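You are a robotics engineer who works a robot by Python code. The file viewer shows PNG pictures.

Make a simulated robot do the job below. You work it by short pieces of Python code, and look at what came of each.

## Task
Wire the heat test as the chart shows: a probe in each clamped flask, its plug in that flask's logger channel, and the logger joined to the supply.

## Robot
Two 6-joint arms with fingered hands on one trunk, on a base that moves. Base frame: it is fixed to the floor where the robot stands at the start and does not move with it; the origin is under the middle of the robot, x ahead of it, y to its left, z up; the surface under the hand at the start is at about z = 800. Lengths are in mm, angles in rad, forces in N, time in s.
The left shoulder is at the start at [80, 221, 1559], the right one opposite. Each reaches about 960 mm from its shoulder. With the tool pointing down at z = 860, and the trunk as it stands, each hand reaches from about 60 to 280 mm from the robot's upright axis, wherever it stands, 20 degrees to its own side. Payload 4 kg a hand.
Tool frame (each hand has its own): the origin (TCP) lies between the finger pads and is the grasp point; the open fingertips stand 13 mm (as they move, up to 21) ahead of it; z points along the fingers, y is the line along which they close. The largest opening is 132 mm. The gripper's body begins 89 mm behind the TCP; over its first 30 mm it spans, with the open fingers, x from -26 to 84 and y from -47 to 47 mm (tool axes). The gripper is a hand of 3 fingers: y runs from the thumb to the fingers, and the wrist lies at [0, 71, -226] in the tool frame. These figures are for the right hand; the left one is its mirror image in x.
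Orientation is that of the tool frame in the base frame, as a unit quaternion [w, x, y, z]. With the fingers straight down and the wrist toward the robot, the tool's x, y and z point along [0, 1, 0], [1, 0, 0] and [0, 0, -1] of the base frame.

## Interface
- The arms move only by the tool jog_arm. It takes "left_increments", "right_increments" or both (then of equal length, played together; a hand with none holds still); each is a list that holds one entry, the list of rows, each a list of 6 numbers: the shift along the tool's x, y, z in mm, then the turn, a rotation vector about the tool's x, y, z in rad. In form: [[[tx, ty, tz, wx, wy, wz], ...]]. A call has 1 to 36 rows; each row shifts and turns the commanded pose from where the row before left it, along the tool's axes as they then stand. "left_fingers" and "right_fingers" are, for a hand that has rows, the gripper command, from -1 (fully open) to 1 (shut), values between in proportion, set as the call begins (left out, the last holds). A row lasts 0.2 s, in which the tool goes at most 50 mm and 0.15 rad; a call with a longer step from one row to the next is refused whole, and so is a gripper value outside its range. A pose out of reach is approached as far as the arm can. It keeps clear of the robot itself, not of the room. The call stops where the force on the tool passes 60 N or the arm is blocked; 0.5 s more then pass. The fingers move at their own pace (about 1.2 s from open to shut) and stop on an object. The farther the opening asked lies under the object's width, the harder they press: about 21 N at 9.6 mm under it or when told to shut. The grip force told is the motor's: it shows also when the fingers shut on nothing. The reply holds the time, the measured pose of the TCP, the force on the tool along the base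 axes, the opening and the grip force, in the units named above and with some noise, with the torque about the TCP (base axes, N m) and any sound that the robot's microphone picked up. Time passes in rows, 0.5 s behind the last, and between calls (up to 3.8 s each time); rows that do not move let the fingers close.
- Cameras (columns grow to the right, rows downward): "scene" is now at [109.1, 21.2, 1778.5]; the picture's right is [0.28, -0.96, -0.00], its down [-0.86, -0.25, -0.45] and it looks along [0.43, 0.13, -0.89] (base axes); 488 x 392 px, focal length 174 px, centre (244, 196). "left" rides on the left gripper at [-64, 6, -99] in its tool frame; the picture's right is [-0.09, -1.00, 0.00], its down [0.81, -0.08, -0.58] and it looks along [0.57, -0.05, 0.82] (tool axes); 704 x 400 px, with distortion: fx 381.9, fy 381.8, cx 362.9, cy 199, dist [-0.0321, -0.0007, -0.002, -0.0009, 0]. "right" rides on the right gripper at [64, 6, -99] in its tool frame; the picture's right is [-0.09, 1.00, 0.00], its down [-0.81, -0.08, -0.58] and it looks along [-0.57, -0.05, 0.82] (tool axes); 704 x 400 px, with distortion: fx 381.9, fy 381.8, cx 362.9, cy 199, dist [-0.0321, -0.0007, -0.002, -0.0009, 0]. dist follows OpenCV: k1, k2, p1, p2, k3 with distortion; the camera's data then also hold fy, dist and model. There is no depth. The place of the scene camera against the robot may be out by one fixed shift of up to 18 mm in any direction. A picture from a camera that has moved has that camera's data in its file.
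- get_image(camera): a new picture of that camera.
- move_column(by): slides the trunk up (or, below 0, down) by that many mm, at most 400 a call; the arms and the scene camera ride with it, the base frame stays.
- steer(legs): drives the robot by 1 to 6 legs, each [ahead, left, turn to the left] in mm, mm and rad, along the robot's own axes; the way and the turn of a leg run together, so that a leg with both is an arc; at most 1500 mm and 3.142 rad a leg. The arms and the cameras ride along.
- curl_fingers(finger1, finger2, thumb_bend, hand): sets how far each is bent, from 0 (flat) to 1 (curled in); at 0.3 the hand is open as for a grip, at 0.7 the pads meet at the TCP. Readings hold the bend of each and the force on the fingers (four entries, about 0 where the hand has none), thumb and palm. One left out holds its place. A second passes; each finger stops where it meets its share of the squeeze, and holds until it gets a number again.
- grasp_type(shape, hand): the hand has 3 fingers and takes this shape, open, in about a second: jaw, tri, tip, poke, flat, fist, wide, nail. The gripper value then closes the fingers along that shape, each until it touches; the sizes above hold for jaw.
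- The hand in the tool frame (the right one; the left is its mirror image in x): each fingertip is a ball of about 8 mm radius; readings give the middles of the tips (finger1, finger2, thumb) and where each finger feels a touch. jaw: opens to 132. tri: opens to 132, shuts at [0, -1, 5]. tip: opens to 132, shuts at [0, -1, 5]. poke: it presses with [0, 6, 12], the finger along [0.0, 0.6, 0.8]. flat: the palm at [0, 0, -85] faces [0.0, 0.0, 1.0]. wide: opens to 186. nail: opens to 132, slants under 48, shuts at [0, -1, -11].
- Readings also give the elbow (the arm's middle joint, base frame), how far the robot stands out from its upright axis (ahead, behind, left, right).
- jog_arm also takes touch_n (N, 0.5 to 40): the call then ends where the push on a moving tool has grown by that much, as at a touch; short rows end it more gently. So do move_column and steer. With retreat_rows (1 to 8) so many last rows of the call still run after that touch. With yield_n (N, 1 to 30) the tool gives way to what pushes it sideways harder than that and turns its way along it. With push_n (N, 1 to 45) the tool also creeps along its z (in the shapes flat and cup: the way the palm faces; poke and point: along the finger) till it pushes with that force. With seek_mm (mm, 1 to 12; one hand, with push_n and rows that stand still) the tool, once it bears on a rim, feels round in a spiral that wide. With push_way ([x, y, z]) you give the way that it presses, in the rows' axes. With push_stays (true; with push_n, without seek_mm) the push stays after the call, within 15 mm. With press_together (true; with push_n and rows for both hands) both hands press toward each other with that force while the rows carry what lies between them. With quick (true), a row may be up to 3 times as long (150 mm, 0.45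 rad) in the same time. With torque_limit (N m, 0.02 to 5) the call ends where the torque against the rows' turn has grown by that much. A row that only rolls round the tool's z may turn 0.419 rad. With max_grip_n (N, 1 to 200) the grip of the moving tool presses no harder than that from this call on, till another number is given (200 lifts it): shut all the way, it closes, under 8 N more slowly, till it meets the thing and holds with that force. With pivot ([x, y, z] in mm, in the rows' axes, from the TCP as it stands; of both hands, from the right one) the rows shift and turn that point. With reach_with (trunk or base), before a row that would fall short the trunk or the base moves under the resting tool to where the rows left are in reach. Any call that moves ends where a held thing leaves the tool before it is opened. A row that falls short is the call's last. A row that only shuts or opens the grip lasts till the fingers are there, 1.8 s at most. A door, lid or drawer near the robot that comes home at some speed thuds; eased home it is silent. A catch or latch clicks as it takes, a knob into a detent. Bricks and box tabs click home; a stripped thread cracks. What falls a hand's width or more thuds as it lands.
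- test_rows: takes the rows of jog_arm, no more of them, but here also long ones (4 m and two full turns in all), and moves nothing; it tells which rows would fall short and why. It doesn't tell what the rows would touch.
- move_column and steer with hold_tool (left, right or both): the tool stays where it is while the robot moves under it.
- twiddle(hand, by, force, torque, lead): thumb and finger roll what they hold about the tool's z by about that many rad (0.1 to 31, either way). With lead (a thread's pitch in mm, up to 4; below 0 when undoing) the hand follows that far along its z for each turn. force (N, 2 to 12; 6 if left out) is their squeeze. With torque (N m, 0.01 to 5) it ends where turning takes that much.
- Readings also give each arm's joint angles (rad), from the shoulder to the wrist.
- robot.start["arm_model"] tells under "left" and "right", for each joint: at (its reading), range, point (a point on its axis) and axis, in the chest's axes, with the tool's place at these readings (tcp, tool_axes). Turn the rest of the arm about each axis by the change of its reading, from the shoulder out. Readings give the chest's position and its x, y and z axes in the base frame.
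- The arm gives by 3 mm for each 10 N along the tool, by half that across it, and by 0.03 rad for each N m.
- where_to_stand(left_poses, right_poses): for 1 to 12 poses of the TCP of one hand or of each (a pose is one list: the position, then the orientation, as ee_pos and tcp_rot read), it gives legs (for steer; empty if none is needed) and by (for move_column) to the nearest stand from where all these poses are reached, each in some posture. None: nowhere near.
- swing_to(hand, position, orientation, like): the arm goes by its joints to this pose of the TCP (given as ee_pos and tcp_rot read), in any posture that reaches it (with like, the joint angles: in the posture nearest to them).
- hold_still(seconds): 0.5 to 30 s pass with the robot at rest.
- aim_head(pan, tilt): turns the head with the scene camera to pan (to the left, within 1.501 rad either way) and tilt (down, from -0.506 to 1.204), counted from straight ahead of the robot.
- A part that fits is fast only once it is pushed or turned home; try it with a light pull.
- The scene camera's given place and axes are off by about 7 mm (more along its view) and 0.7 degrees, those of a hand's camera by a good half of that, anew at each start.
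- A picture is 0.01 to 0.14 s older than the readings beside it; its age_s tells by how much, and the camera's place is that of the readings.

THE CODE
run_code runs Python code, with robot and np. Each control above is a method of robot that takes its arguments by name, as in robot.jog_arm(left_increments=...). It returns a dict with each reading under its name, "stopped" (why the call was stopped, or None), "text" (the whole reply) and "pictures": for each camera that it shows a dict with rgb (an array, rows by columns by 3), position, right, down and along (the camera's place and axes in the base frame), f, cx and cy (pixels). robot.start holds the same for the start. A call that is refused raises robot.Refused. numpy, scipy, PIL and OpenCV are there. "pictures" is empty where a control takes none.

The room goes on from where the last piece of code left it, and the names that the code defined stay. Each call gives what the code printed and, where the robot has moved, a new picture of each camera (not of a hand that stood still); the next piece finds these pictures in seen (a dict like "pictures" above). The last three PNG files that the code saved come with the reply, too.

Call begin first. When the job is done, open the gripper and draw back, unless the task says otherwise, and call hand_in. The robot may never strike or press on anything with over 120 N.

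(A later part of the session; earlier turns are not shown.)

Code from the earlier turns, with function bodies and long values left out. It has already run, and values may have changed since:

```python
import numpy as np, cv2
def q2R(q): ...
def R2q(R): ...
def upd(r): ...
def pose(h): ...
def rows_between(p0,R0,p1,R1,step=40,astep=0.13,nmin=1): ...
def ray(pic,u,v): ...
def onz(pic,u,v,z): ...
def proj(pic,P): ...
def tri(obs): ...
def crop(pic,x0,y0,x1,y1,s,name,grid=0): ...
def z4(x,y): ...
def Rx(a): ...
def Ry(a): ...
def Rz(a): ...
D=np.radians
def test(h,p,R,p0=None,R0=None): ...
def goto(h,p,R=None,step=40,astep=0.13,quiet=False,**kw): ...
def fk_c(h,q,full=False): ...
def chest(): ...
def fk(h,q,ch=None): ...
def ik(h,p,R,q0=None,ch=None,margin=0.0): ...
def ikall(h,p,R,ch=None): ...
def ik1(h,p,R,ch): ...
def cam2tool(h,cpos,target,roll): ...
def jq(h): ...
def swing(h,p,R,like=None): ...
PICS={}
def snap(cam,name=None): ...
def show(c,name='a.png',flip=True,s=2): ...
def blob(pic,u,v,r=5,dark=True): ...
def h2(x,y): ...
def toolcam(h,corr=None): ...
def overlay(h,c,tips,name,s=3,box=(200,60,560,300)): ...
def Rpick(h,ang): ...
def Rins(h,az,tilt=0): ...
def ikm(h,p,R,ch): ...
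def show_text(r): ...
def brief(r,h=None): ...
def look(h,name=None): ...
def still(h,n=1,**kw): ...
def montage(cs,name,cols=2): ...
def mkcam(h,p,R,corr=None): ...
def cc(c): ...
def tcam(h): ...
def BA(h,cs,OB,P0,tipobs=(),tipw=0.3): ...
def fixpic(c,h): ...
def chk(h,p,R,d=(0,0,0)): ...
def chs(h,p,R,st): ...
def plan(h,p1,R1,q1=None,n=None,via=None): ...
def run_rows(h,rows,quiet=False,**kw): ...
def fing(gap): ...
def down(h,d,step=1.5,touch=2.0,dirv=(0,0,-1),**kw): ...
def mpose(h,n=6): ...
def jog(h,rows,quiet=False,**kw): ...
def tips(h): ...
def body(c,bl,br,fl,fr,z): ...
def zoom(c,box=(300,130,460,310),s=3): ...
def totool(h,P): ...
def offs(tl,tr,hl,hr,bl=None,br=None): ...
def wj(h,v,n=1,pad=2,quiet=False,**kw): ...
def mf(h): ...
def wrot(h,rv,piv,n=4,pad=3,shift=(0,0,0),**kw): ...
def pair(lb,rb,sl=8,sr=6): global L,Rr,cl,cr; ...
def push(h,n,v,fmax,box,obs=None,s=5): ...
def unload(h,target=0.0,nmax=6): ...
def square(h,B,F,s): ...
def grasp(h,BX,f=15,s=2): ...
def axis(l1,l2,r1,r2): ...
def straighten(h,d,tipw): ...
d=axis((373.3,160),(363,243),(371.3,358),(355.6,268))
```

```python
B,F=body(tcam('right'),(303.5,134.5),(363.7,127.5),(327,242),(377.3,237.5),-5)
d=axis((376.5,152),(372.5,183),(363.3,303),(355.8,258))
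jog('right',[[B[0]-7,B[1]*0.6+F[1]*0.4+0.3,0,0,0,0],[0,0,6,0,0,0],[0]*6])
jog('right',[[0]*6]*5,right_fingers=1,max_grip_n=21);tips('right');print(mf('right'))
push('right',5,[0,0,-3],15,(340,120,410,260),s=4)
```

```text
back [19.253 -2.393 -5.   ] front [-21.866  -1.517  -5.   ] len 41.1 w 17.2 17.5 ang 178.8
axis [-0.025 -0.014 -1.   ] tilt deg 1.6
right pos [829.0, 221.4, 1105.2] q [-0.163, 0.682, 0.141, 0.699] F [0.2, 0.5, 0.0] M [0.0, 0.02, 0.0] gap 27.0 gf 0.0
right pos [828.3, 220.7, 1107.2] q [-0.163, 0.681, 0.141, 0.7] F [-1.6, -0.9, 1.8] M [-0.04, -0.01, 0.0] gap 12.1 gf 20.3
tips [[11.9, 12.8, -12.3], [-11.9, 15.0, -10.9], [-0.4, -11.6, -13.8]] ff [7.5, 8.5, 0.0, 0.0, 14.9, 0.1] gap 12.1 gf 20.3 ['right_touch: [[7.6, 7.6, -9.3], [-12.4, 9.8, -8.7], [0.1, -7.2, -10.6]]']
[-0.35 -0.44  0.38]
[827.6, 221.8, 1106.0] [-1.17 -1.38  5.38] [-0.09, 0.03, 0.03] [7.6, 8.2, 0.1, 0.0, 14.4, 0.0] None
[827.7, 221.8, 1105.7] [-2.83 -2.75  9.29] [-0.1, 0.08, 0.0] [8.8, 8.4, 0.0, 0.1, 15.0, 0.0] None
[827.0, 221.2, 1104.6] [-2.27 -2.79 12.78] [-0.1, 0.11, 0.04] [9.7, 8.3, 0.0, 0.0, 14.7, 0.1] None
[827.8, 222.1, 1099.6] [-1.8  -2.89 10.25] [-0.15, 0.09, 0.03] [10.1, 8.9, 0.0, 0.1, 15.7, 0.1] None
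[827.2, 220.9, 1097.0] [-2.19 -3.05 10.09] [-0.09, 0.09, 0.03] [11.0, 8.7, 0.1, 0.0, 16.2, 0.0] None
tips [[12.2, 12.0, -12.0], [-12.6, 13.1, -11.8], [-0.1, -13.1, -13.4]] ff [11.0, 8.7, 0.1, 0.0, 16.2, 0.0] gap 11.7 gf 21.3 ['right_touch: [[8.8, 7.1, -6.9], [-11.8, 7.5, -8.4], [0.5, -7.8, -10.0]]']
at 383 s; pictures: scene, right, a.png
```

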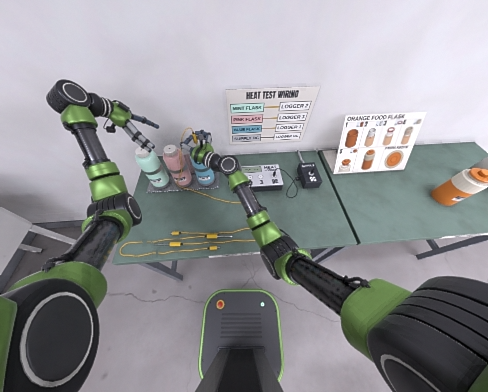

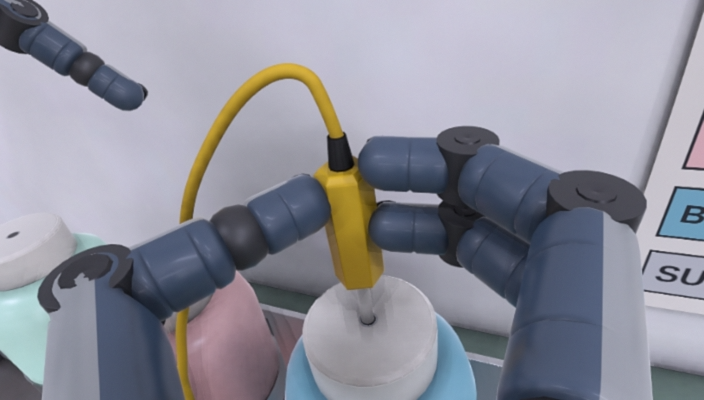

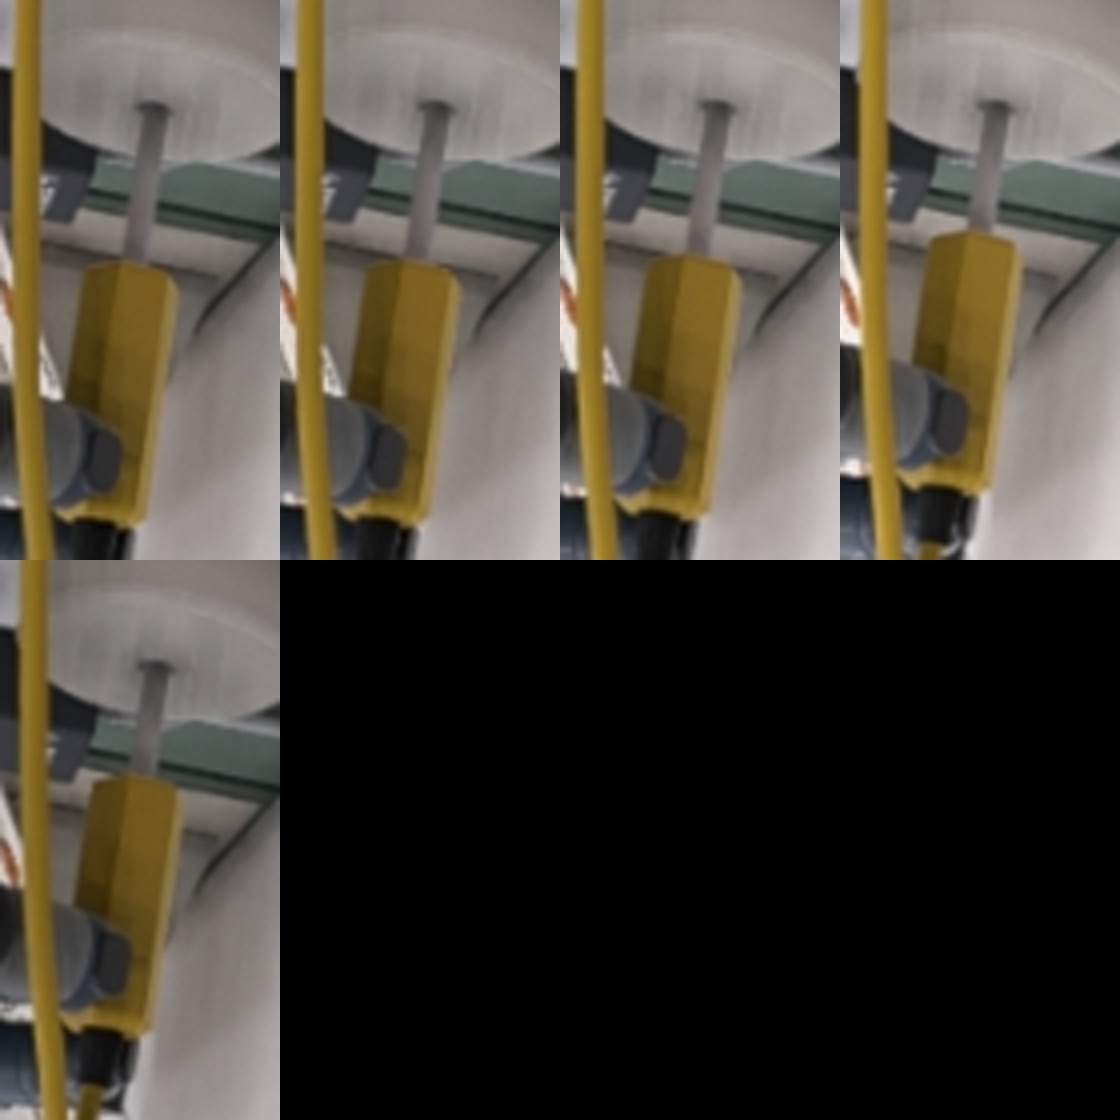

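```python
def cpush(h,n,dz,fmax,box,s=3,gain=0.3,stop_snap=True):
    ims=[];obs='left' if h=='right' else 'right'
    for i in range(n):
        f=mf(h);lat=np.clip(np.where(np.abs(f[:2])>0.5,f[:2]*gain,0),-1,1)
        r=wj(h,[lat[0],lat[1],-dz],2,pad=3,quiet=True);print(r[h+'_ee_pos'],mf(h),r[h+'_moment'],r[h+'_finger forces'],r['stopped']);show_text(r)
        ims.append(zoom(look(obs),box,s))
        if np.linalg.norm(mf(h))>fmax or r['stopped'] or (stop_snap and 'snap' in r['text']): break
    tips(h);montage(ims,'a.png',min(5,len(ims)))
cpush('right',10,2.5,15,(340,120,410,260))
```

```text
[826.2, 219.9, 1093.6] [-1.08 -1.43  8.8 ] [-0.06, 0.04, -0.03] [10.6, 8.5, 0.0, 0.0, 15.7, 0.0] None
[827.1, 220.5, 1089.7] [-0.77 -1.37  8.59] [-0.06, 0.1, 0.03] [10.8, 8.1, 0.1, 0.0, 15.2, 0.0] None
[826.0, 220.5, 1087.1] [-0.33 -0.42  8.14] [-0.08, 0.1, -0.05] [10.3, 7.9, 0.0, 0.0, 14.8, 0.0] None
[826.6, 219.5, 1086.2] [-0.55 -0.39  7.8 ] [-0.07, 0.1, 0.0] [11.1, 7.9, 0.0, 0.1, 15.7, 0.0] None
[826.3, 220.0, 1083.4] [-0.27 -0.64  8.25] [-0.04, 0.12, 0.02] [11.2, 7.8, 0.0, 0.1, 15.5, 0.0] None
[825.3, 219.7, 1080.8] [-0.72 -0.17  8.15] [-0.07, 0.1, -0.01] [11.1, 7.7, 0.0, 0.0, 15.5, 0.1] None
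[825.5, 220.3, 1077.9] [-0.79 -0.31  7.9 ] [-0.06, 0.13, -0.01] [10.9, 7.6, 0.0, 0.0, 15.6, 0.0] None
[828.0, 219.0, 1076.4] [-0.61 -0.78  7.81] [-0.03, 0.09, -0.03] [11.0, 7.9, 0.0, 0.0, 15.5, 0.0] None
[824.9, 218.7, 1072.7] [ 0.23 -0.75  8.42] [-0.07, 0.09, -0.01] [11.1, 7.7, 0.0, 0.1, 15.0, 0.1] None
heard: snap
tips [[12.2, 12.0, -12.0], [-12.6, 13.1, -11.8], [-0.1, -13.1, -13.4]] ff [11.1, 7.7, 0.0, 0.1, 15.0, 0.1] gap 10.9 gf 21.1 ['right_touch: [[7.9, 6.6, -5.7], [-12.1, 8.8, -7.4], [-0.2, -8.2, -9.9]]']
at 393 s; pictures: scene, right, a.png
```

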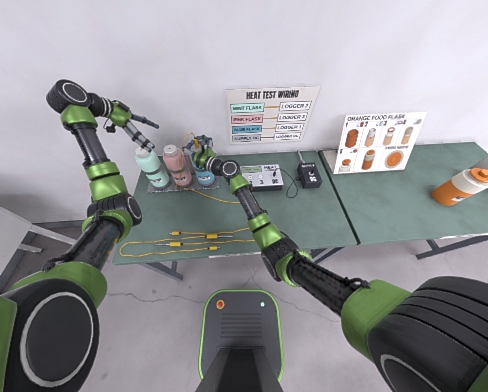

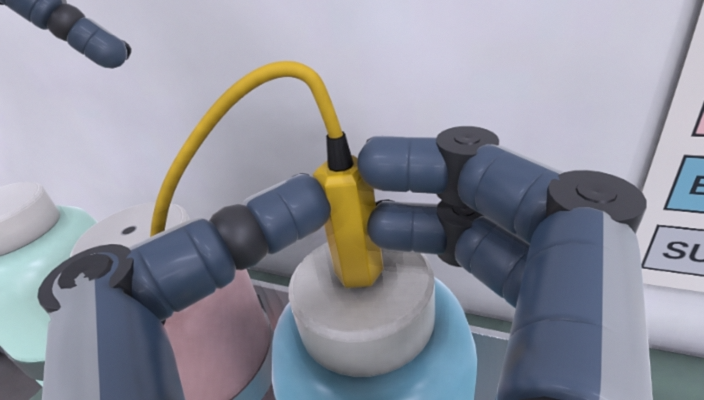

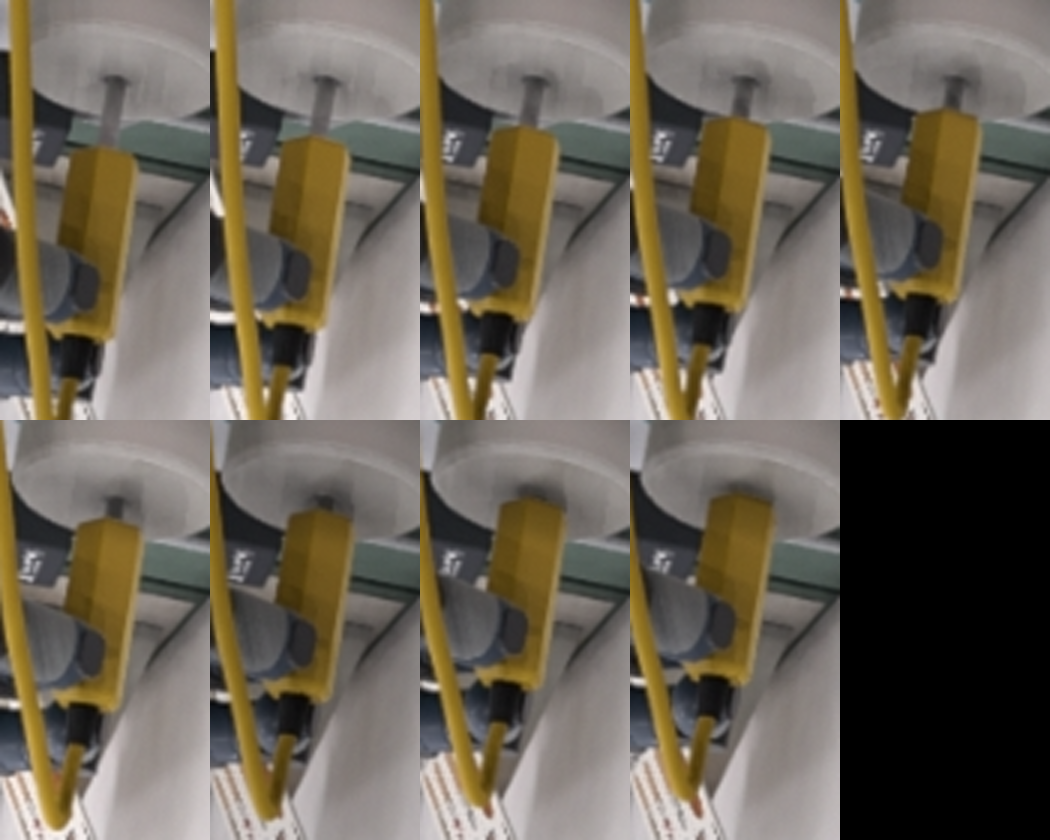

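```python
cpush('right',4,1.5,13,(340,120,410,260))
unload('right')
jog('right',[[0]*6]*2,right_fingers=fing(27),max_grip_n=200)
p,R=pose('right');wj('right',-R[:,2]*35+[0,0,3],5)
pair((330,110,430,280),(280,70,420,330),5,4)
```

```text
[826.0, 220.0, 1072.0] [-0.55 -1.01  7.92] [-0.06, 0.08, 0.0] [11.4, 7.4, 0.0, 0.1, 15.2, 0.0] None
[825.8, 219.9, 1071.9] [ 0.92 -0.66  9.34] [-0.04, 0.13, 0.0] [11.8, 7.2, 0.1, 0.0, 14.8, 0.1] None
[825.9, 219.9, 1071.5] [-0.38 -0.78 13.46] [-0.07, 0.13, -0.02] [11.9, 7.0, 0.1, 0.0, 15.4, 0.1] None
tips [[12.2, 12.0, -12.0], [-12.6, 13.1, -11.8], [-0.1, -13.1, -13.4]] ff [11.9, 7.0, 0.1, 0.0, 15.4, 0.1] gap 11.1 gf 21.3 ['right_touch: [[7.3, 6.9, -5.9], [-12.2, 7.7, -9.3], [0.3, -8.2, -9.9]]']
[826.0, 219.8, 1071.6] [-0.59  1.19  5.48]
[826.0, 219.9, 1072.1] [-0.89 -0.07 -0.05]
right pos [826.8, 220.9, 1074.9] q [-0.163, 0.681, 0.141, 0.7] F [0.6, 0.4, -0.3] M [0.0, 0.04, 0.0] gap 27.5 gf 0.0
right pos [792.7, 205.7, 1074.6] q [-0.163, 0.681, 0.141, 0.7] F [-0.1, -0.1, 1.0] M [-0.03, 0.0, 0.04] gap 27.5 gf 0.1
at 402 s; pictures: scene, right, a.png, l.png, r.png
```

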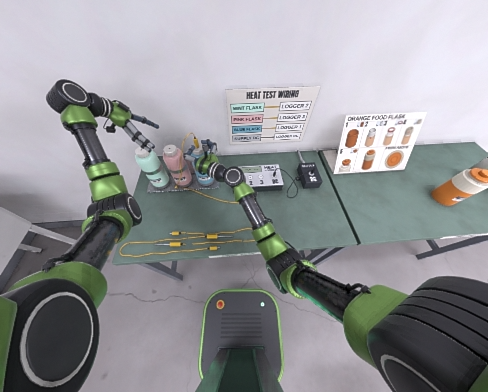

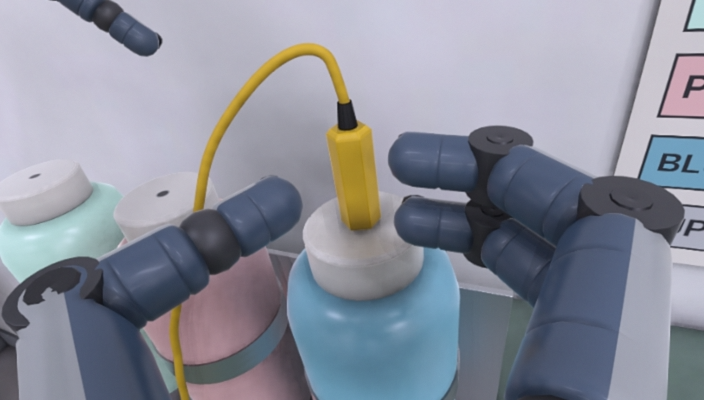

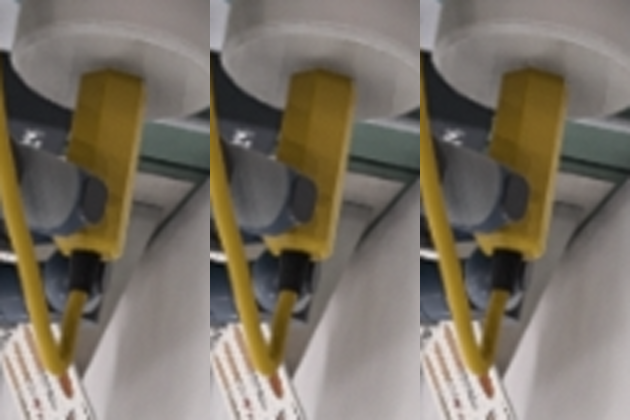

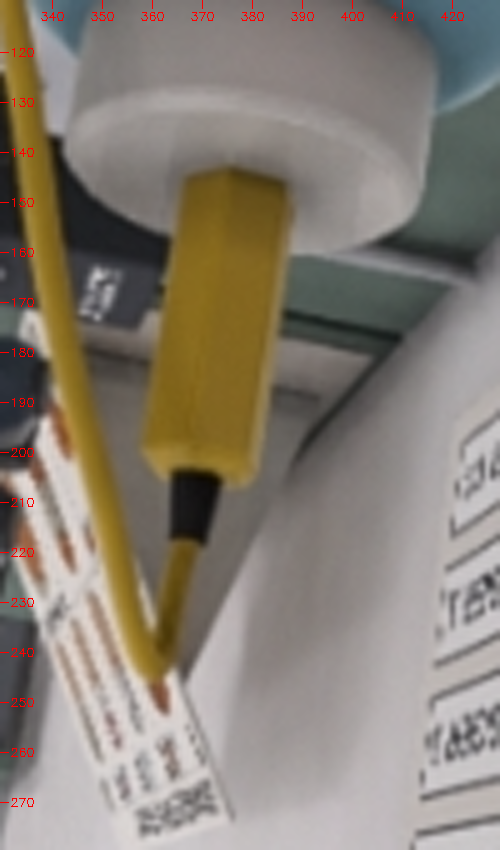

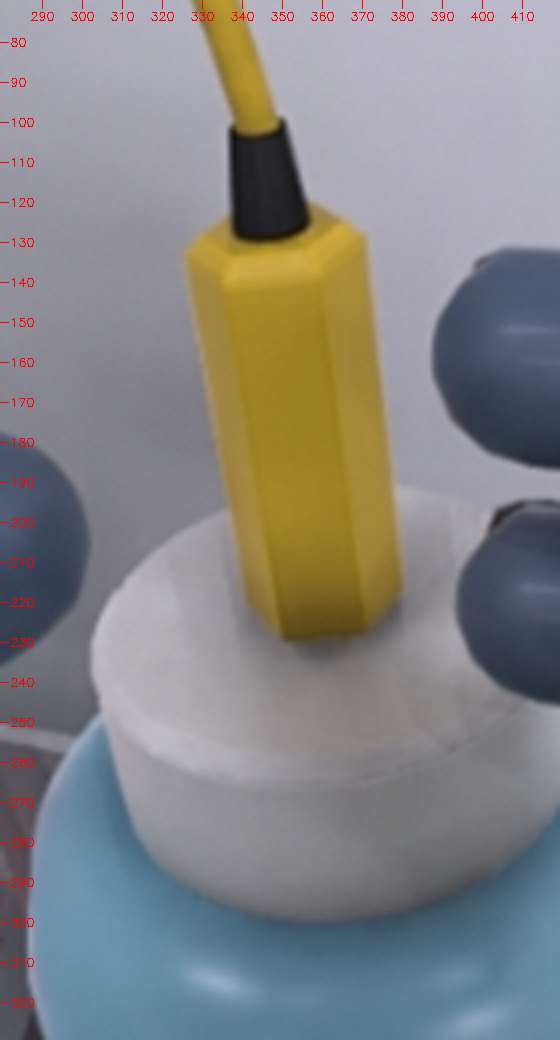

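```python
p,R=pose('right');wj('right',-R[:,2]*90+[0,-30,0],4,pad=0)
rows,path,w=plan('right',[600,-20,980],Rpick('right',D(60)),[-0.5,0.3,1.95,-0.5,-1.75,-2.4],via=[-20,-30,20]);print(len(rows),w,path[-1][2])
if w<2: run_rows('right',rows,right_fingers=-1)
c=look('right','PA1');show(c,'a.png',False)
sc=snap('scene');crop(sc,120,120,340,270,6,'b.png')
```

```text
right pos [713.0, 137.0, 1074.4] q [-0.163, 0.681, 0.142, 0.7] F [0.0, -0.1, 0.0] M [-0.01, 0.01, 0.01] gap 27.5 gf 0.0
37 0.008205447615479715 [-0.513  0.307  0.     2.04  -0.617 -1.879 -2.443]
right pos [598.7, -18.7, 977.9] q [0.001, -0.5, 0.866, 0.002] F [-0.5, -0.2, -0.3] M [0.03, -0.03, 0.0] gap 131.0 gf 0.0
[-0.522  0.293  0.     2.058 -0.62  -1.88  -2.435]
at 412 s; pictures: scene, right, a.png, b.png
```

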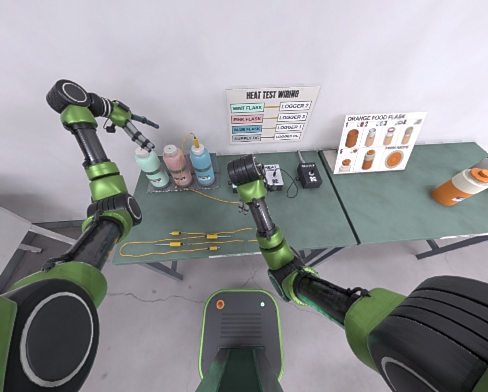

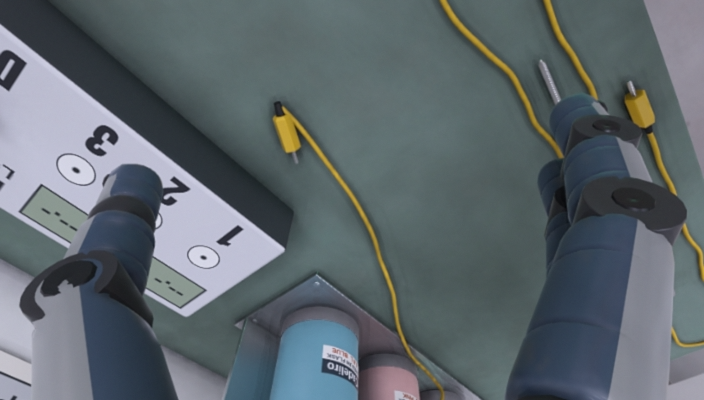

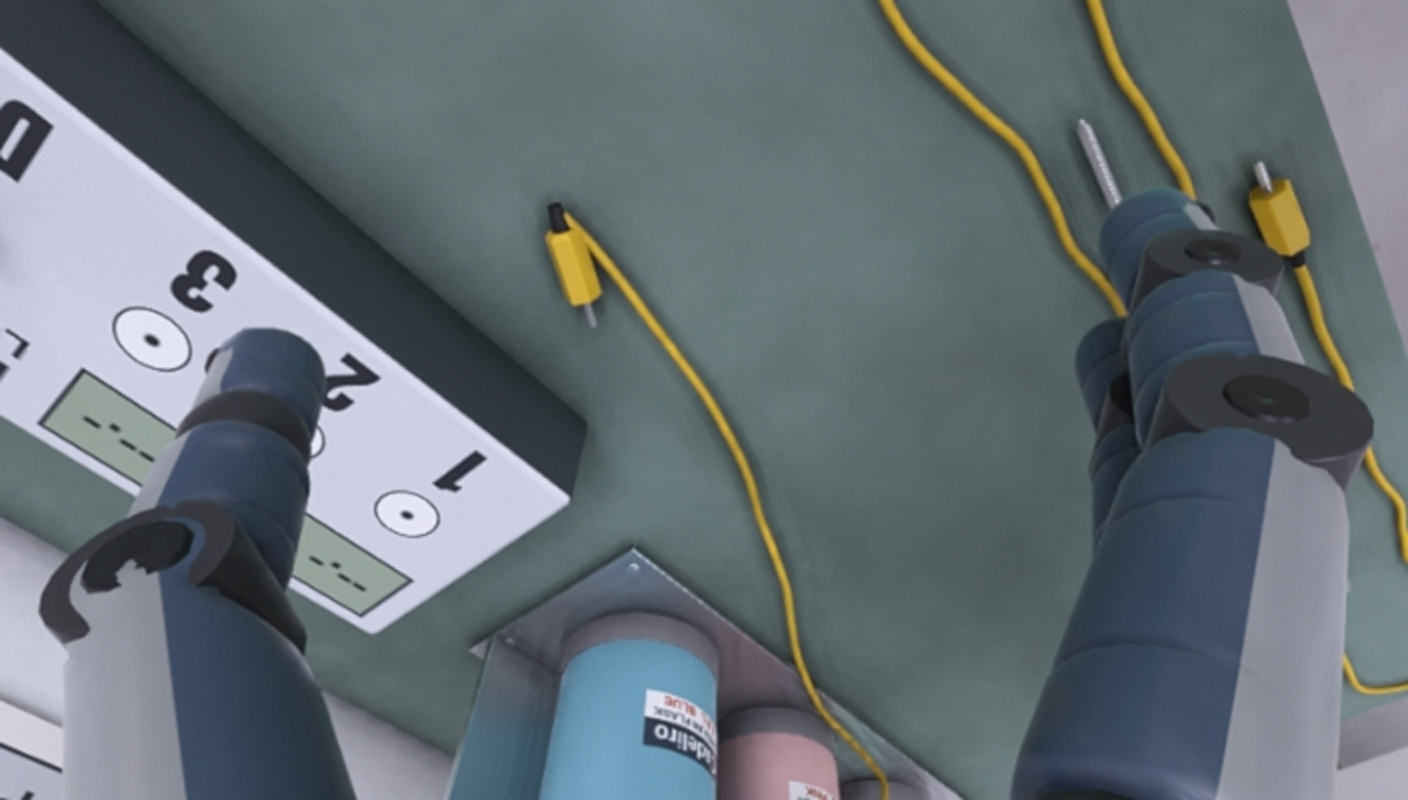

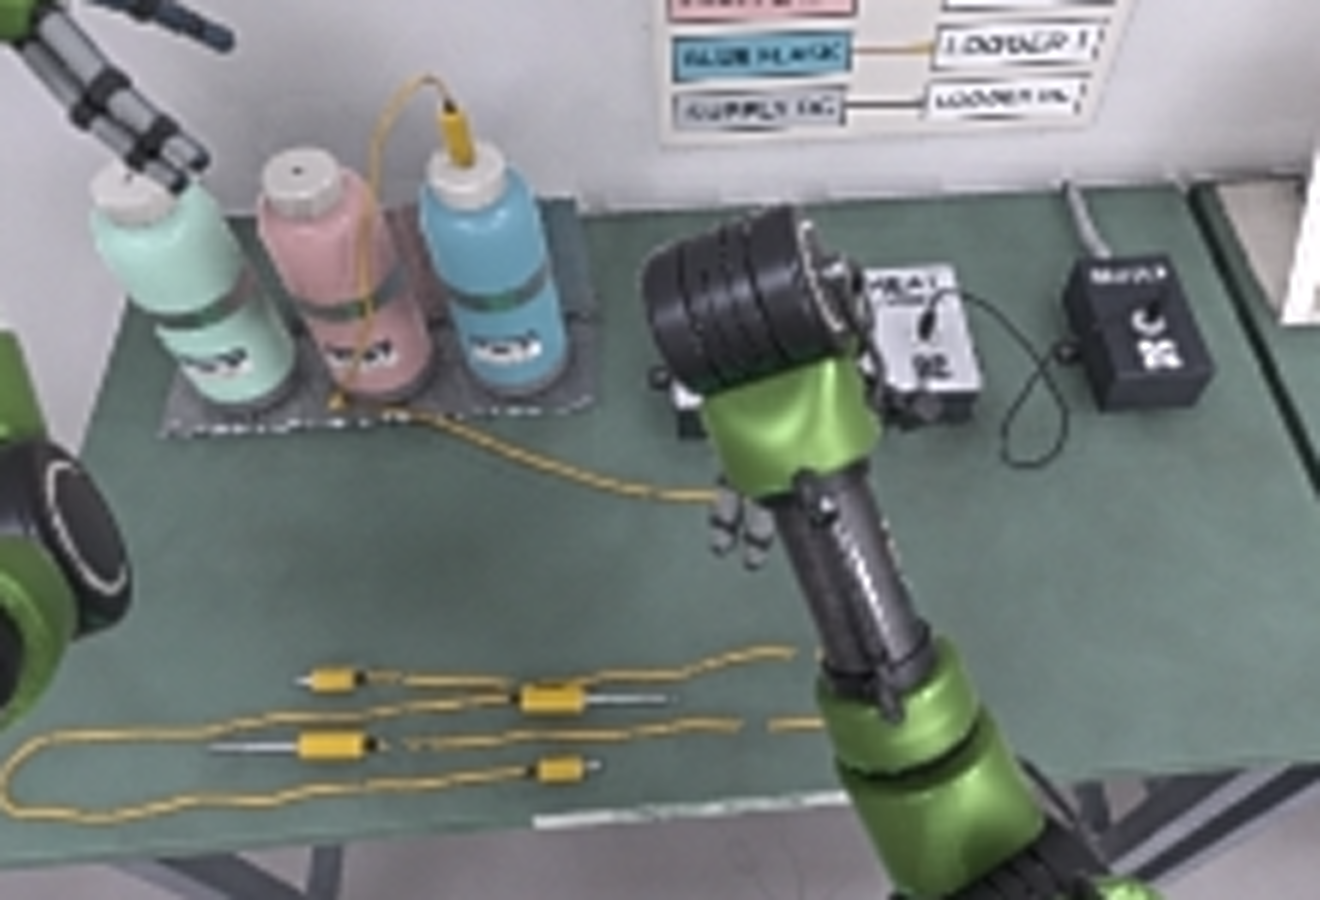

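```python
c=cc(PICS['PA1'])
print('boot',onz(c,*h2(555,204),807),'back',onz(c,*h2(561,230),807),'front',onz(c,*h2(585,300),807),'tip',onz(c,*h2(594,326),807))
for uv in [(600,257),(650,320),(700,388),(740,455),(765,535),(790,600)]: print(uv,onz(c,*h2(*uv),802))
print('logger corner',onz(c,*h2(570,499),855),onz(c,*h2(0,50),855))
print('cordC',[onz(c,*h2(*uv),802) for uv in [(885,5),(960,95),(1025,150),(1070,245)]])
```

```text
boot [671.257 -19.139 807.   ] back [676.434 -10.138 807.   ] front [688.928  17.877 807.   ] tip [693.93   29.162 807.   ]
(600, 257) [673.695   8.442 802.   ]
(650, 320) [675.415  42.395 802.   ]
(700, 388) [678.942  82.459 802.   ]
(740, 455) [686.478 124.73  802.   ]
(765, 535) [706.517 176.553 802.   ]
(790, 600) [723.531 227.571 802.   ]
logger corner [731.072  66.802 855.   ] [ 747.789 -153.3    855.   ]
cordC [array([537.578,  -6.212, 802.   ]), array([529.643,  34.486, 802.   ]), array([518.3  ,  66.207, 802.   ]), array([518.284, 112.377, 802.   ])]
at 412 s; pictures: none, as the robot has not moved
```

```python
goto('right',[660,110,930],Rpick('right',D(70)),right_fingers=fing(18))
goto('right',[686,130,840],None,step=20);still('right',2);tips('right')
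c=look('right','PA2');show(c,'a.png',False)
```

```text
right pos [663.0, 109.6, 930.8] q [-0.002, -0.572, 0.82, 0.0] F [0.2, -0.2, -0.2] M [-0.01, 0.0, -0.01] gap 20.8 gf 10.7
right pos [683.6, 129.8, 840.5] q [-0.001, -0.572, 0.82, -0.001] F [-0.2, -0.3, -0.8] M [0.0, -0.03, -0.03] gap 17.7 gf 0.1
tips [[12.7, 17.4, -10.5], [-12.2, 17.2, -11.3], [-0.4, -18.2, -12.0]] ff [0.1, 0.0, 0.0, 0.0, 0.0, 0.1] gap 17.7 gf 0.0 []
at 417 s; pictures: scene, right, a.png
```

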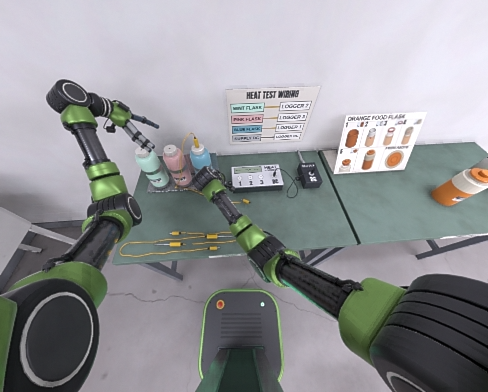

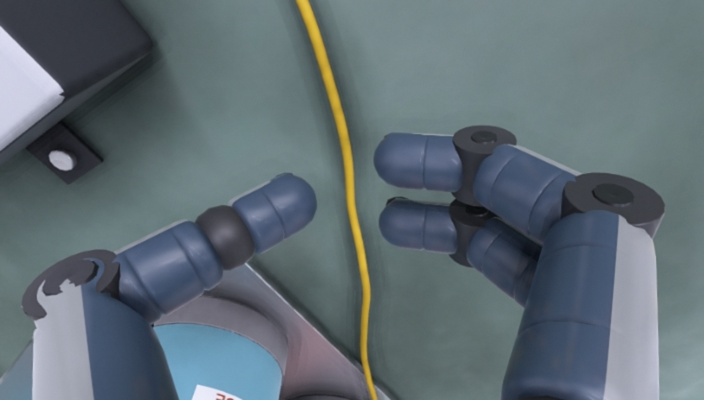

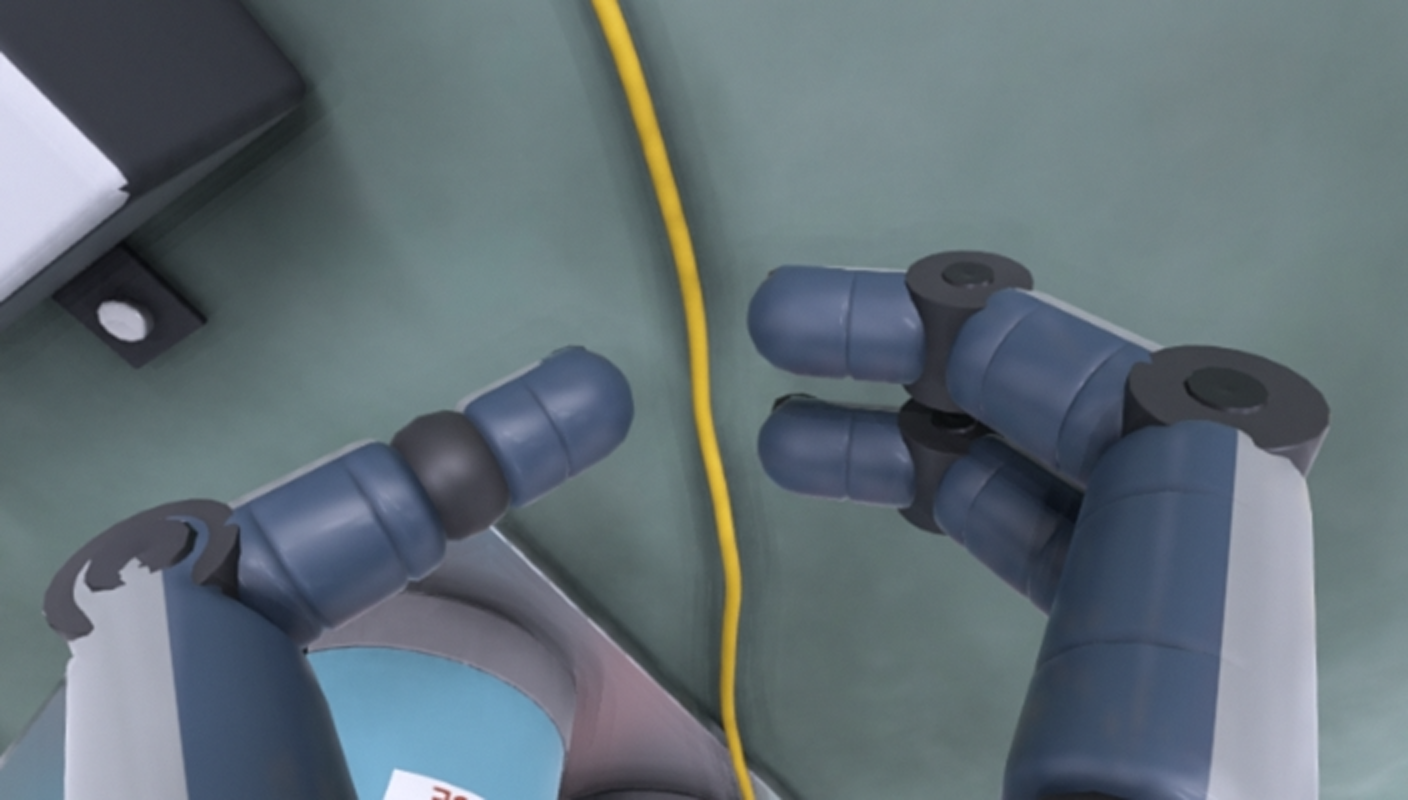

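```python
c=cc(PICS['PA2']);g=onz(c,342,130,802);print(g,onz(c,349,175,802))
goto('right',[g[0],g[1],812],None,step=10,right_fingers=fing(15))
down('right',20,step=1,touch=2.5)
ims=[];BX=(250,60,450,330)
jog('right',[[0]*6]*3,push_n=3,quiet=True);ims.append(zoom(look('right'),BX,2))
jog('right',[[0]*6]*4,push_n=3,max_grip_n=6,right_fingers=1);tips('right');ims.append(zoom(look('right'),BX,2))
jog('right',[[0,0,-2,0,0,0]]*3+[[0]*6]*2);tips('right');ims.append(zoom(look('right'),BX,2))
montage(ims,'a.png',3)
```

```text
[688.814 128.583 802.   ] [695.793 148.831 802.   ]
right pos [688.5, 129.4, 811.3] q [-0.002, -0.572, 0.82, 0.0] F [0.2, -0.9, -1.2] M [0.03, 0.01, 0.01] gap 14.7 gf 0.1
right pos [688.5, 128.4, 798.7] q [-0.001, -0.572, 0.82, -0.001] F [0.1, 0.6, 1.4] M [0.0, -0.03, -0.05] gap 14.7 gf 0.1
STOPPED stopped in row 16 (right hand): the force on the tool changed by as much as was asked; the commanded pose now lies on the row's line, as far along as the tool got
stopped in row 16 (right hand): the force on the tool changed by as much as was asked; the commanded pose now lies on the row's line, as far along as the tool got
right pos [689.0, 128.1, 798.5] q [-0.001, -0.572, 0.82, -0.001] F [0.6, 0.2, 2.3] M [-0.02, -0.02, 0.01] gap 0.0 gf 6.1
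tips [[12.3, 4.2, -10.7], [-13.0, 5.0, -9.5], [-0.6, -6.2, -12.5]] ff [0.0, 0.1, 0.0, 0.0, 3.1, 0.0] gap 0.0 gf 6.1 ['right_touch: [-, -, [-0.9, -3.5, -4.1]]']
right pos [688.1, 129.1, 802.6] q [-0.002, -0.572, 0.82, 0.0] F [0.0, -0.3, -0.5] M [-0.02, 0.01, -0.02] gap 0.0 gf 5.9
tips [[12.3, 4.2, -10.7], [-13.0, 5.0, -9.5], [-0.6, -6.4, -12.4]] ff [0.0, 0.0, 0.0, 0.0, 0.1, 0.0] gap 0.0 gf 5.9 []
at 425 s; pictures: scene, right, a.png
```

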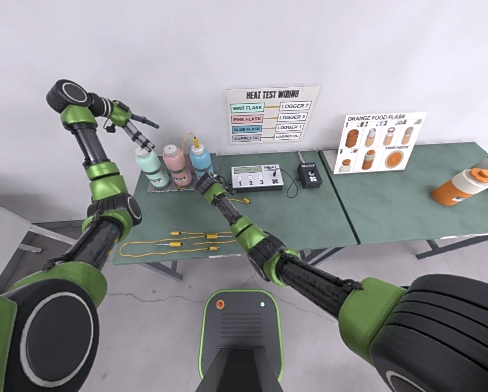

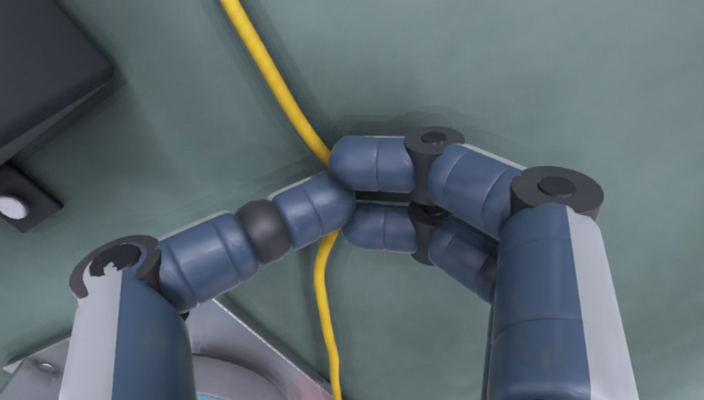

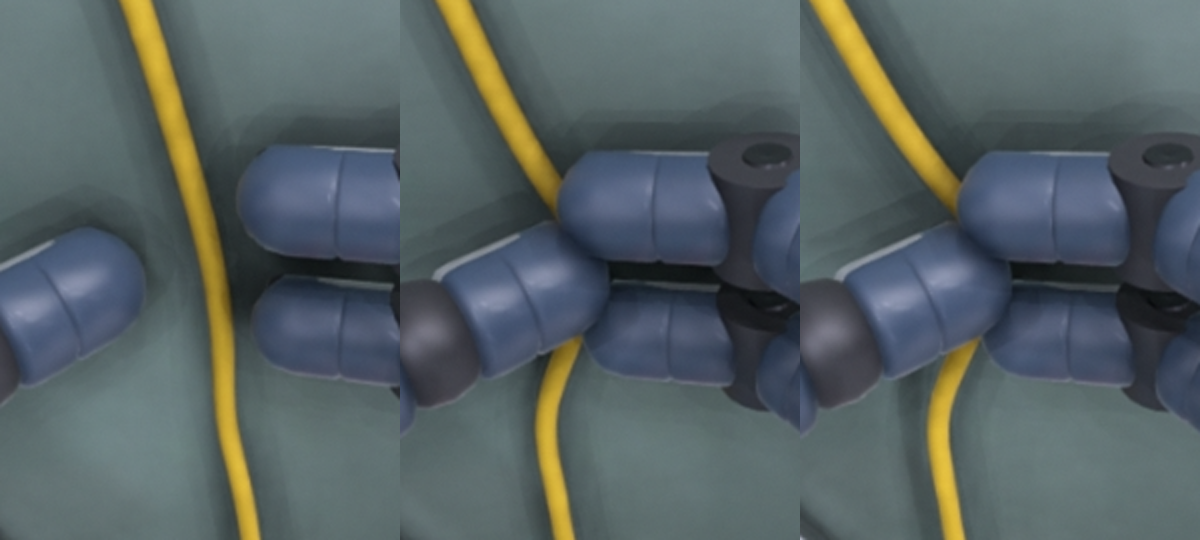

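```python
wj('right',[-50,25,3],10,pad=0,quiet=True);c1=look('right')
wj('right',[-38,105,0],20);c2=look('right');montage([c1,c2],'a.png')
sc=snap('scene');crop(sc,120,120,340,270,5,'b.png')
```

```text
right pos [599.9, 259.5, 806.8] q [-0.002, -0.572, 0.82, 0.0] F [-0.8, 0.2, 0.0] M [0.0, -0.03, -0.03] gap 0.0 gf 5.1
at 432 s; pictures: scene, right, a.png, b.png
```

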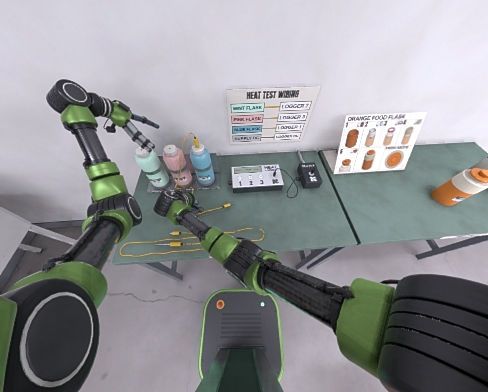

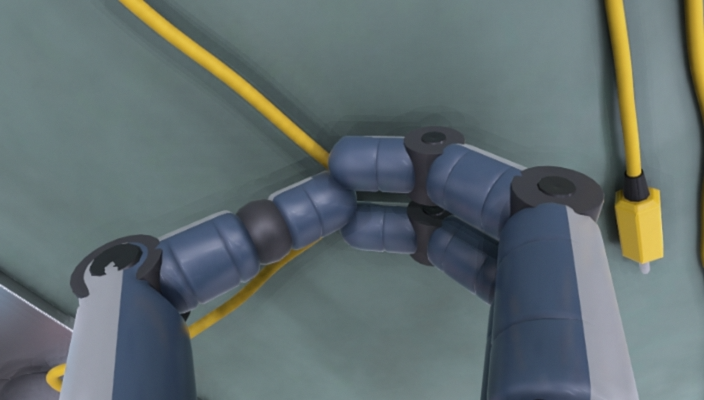

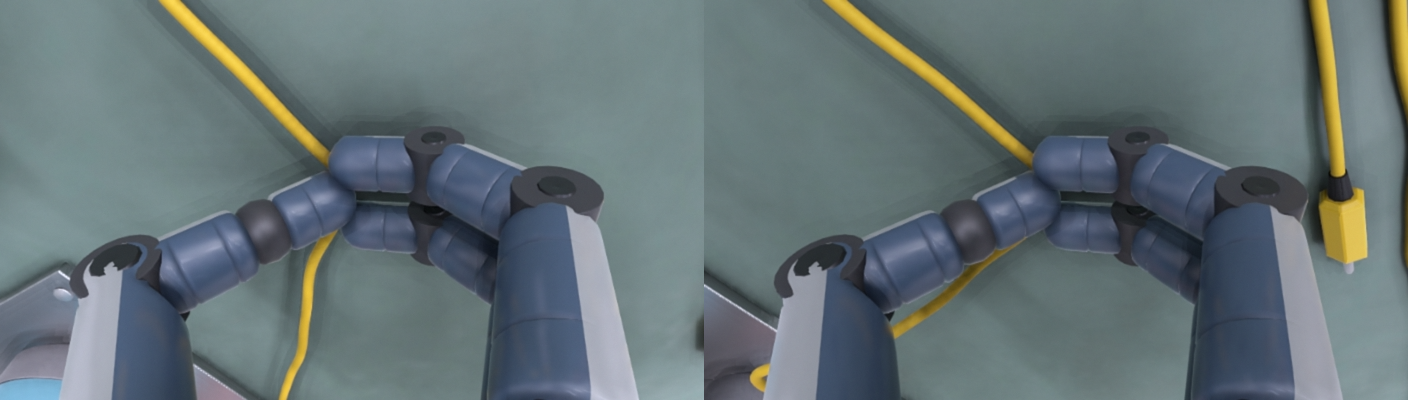

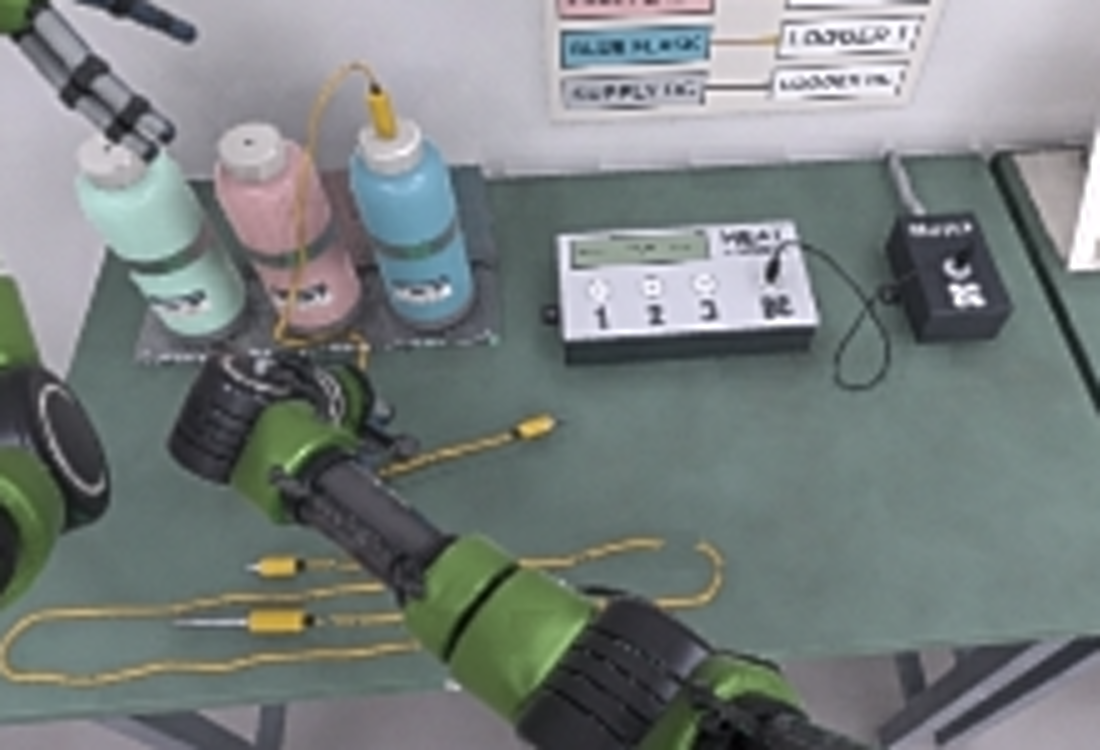

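```python
jog('right',[[0,0,2.5,0,0,0]]*2+[[0]*6],right_fingers=fing(18),max_grip_n=200)
wj('right',[0,0,60],4,pad=0,quiet=True);c1=look('right')
goto('right',[600,-250,1000],Ry(D(-20))@Rpick('right',D(60)))
goto('left',[680,400,1140],None)
rows,path,w=plan('left',[600,280,980],Rpick('left',D(-60)),[0.1,0.3,2.0,-0.3,-1.7,-2.7]);print(len(rows),w,path[-1][2])
if w<2: run_rows('left',rows)
for st in [(97,-120,1340),(97,-60,1340),(97,-150,1340)]:
    print(st,chs('left',[650,100,798],Rpick('left',D(-70)),st),chs('left',[800,34,880],Rins('left',D(0)),st),chs('left',[800,34,880],Rins('left',D(-10)),st))
    p,R=cam2tool('right',[800,-200,990],[793,34,880],D(195));print(p,chs('right',p,R,st))
```

```text
right pos [602.3, 259.2, 800.3] q [-0.002, -0.572, 0.82, 0.0] F [-1.0, 0.2, 0.9] M [0.02, -0.01, -0.01] gap 17.3 gf 0.0
right pos [601.9, -250.0, 1000.4] q [0.15, -0.494, 0.852, -0.088] F [-0.2, 0.0, 1.3] M [0.01, 0.02, -0.01] gap 17.6 gf 0.0
left pos [680.2, 400.2, 1140.5] q [0.253, 0.723, -0.601, 0.227] F [0.4, -0.1, -0.7] M [0.0, -0.02, 0.02] gap 131.8 gf 0.1
12 0.006258634880923212 [-0.016  0.189  0.     2.215 -0.346 -1.771 -2.781]
left pos [599.2, 280.2, 981.1] q [0.001, 0.865, -0.501, -0.004] F [0.1, 0.3, 0.5] M [-0.03, 0.02, -0.04] gap 131.8 gf 0.0
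[-0.01   0.183  0.     2.229 -0.342 -1.777 -2.787]
(97, -120, 1340) [[-0.06, 0.09, 1.74, -0.28, -1.19, -2.72]] [[0.01, 0.09, 1.33, 1.75, -0.72, -0.24]] [[0.1, 0.14, 1.26, 1.68, -0.98, -0.2]]
[796.244 -94.486 935.927] [[-0.22, 0.69, 1.17, 0.28, -1.24, -2.69]]
(97, -60, 1340) [[-0.2, 0.11, 1.72, -0.36, -1.23, -2.57]] [[-0.14, 0.1, 1.31, 1.82, -0.58, -0.29]] [[-0.04, 0.13, 1.27, 1.72, -0.84, -0.22]]
[796.244 -94.486 935.927] [[-0.12, 0.66, 1.23, 0.34, -1.29, -2.77]]
(97, -150, 1340) [[0.01, 0.09, 1.74, -0.23, -1.18, -2.79]] [[0.08, 0.09, 1.32, 1.73, -0.79, -0.22]] [[0.17, 0.15, 1.25, 1.67, -1.05, -0.2]]
[796.244 -94.486 935.927] [[-0.27, 0.72, 1.13, 0.25, -1.21, -2.64]]
at 443 s; pictures: scene, right, left
```

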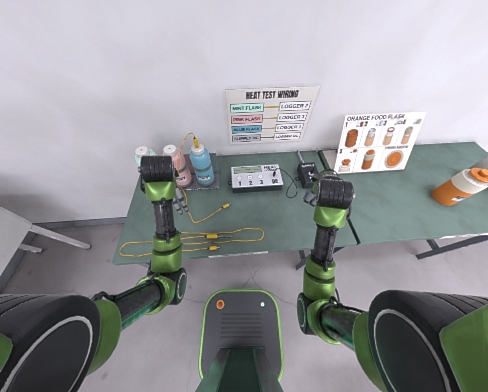

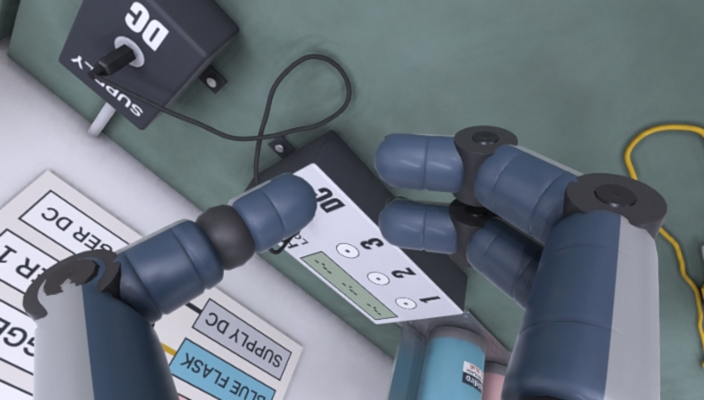

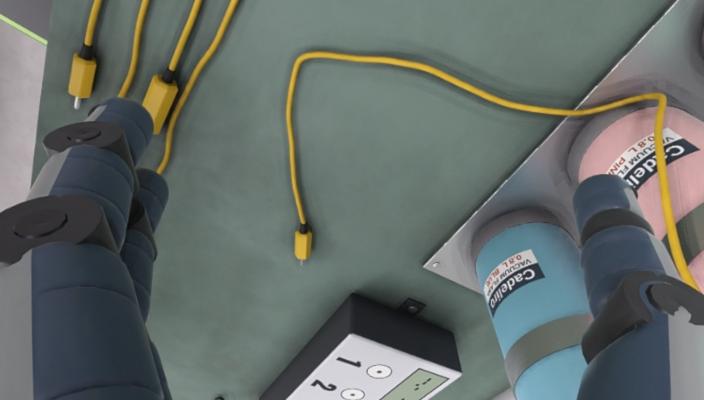

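```python
c=cc(look('left','PA3'))
B=onz(c,304,231,807);F=onz(c,302,257,807);ang=np.arctan2(*(F-B)[[1,0]]);print(B,F,np.degrees(ang))
r=upd(robot.steer(legs=[[0,-130,0]]));print(r['robot x, y, heading'],r['stopped'])
g=(B+F)/2
goto('left',[g[0],g[1],920],Rpick('left',ang),left_fingers=fing(26));still('left',2)
goto('left',[g[0],g[1],830],Rpick('left',ang),step=20);still('left',2)
c=look('left','PA4');crop(c,280,60,470,290,5,'a.png',10)
```

```text
[647.047 115.05  807.   ] [661.829  85.599 807.   ] -63.34762506388278
[94.7, -99.2, -0.001] None
left pos [653.6, 99.9, 920.7] q [0.003, 0.851, -0.525, 0.0] F [-0.6, 0.2, -0.6] M [0.02, 0.01, -0.01] gap 66.1 gf 0.0
left pos [655.1, 101.3, 827.8] q [-0.001, 0.851, -0.525, -0.003] F [0.2, 0.2, 1.0] M [-0.02, -0.01, 0.01] gap 25.5 gf 0.1
at 449 s; pictures: scene, right, left, a.png
```

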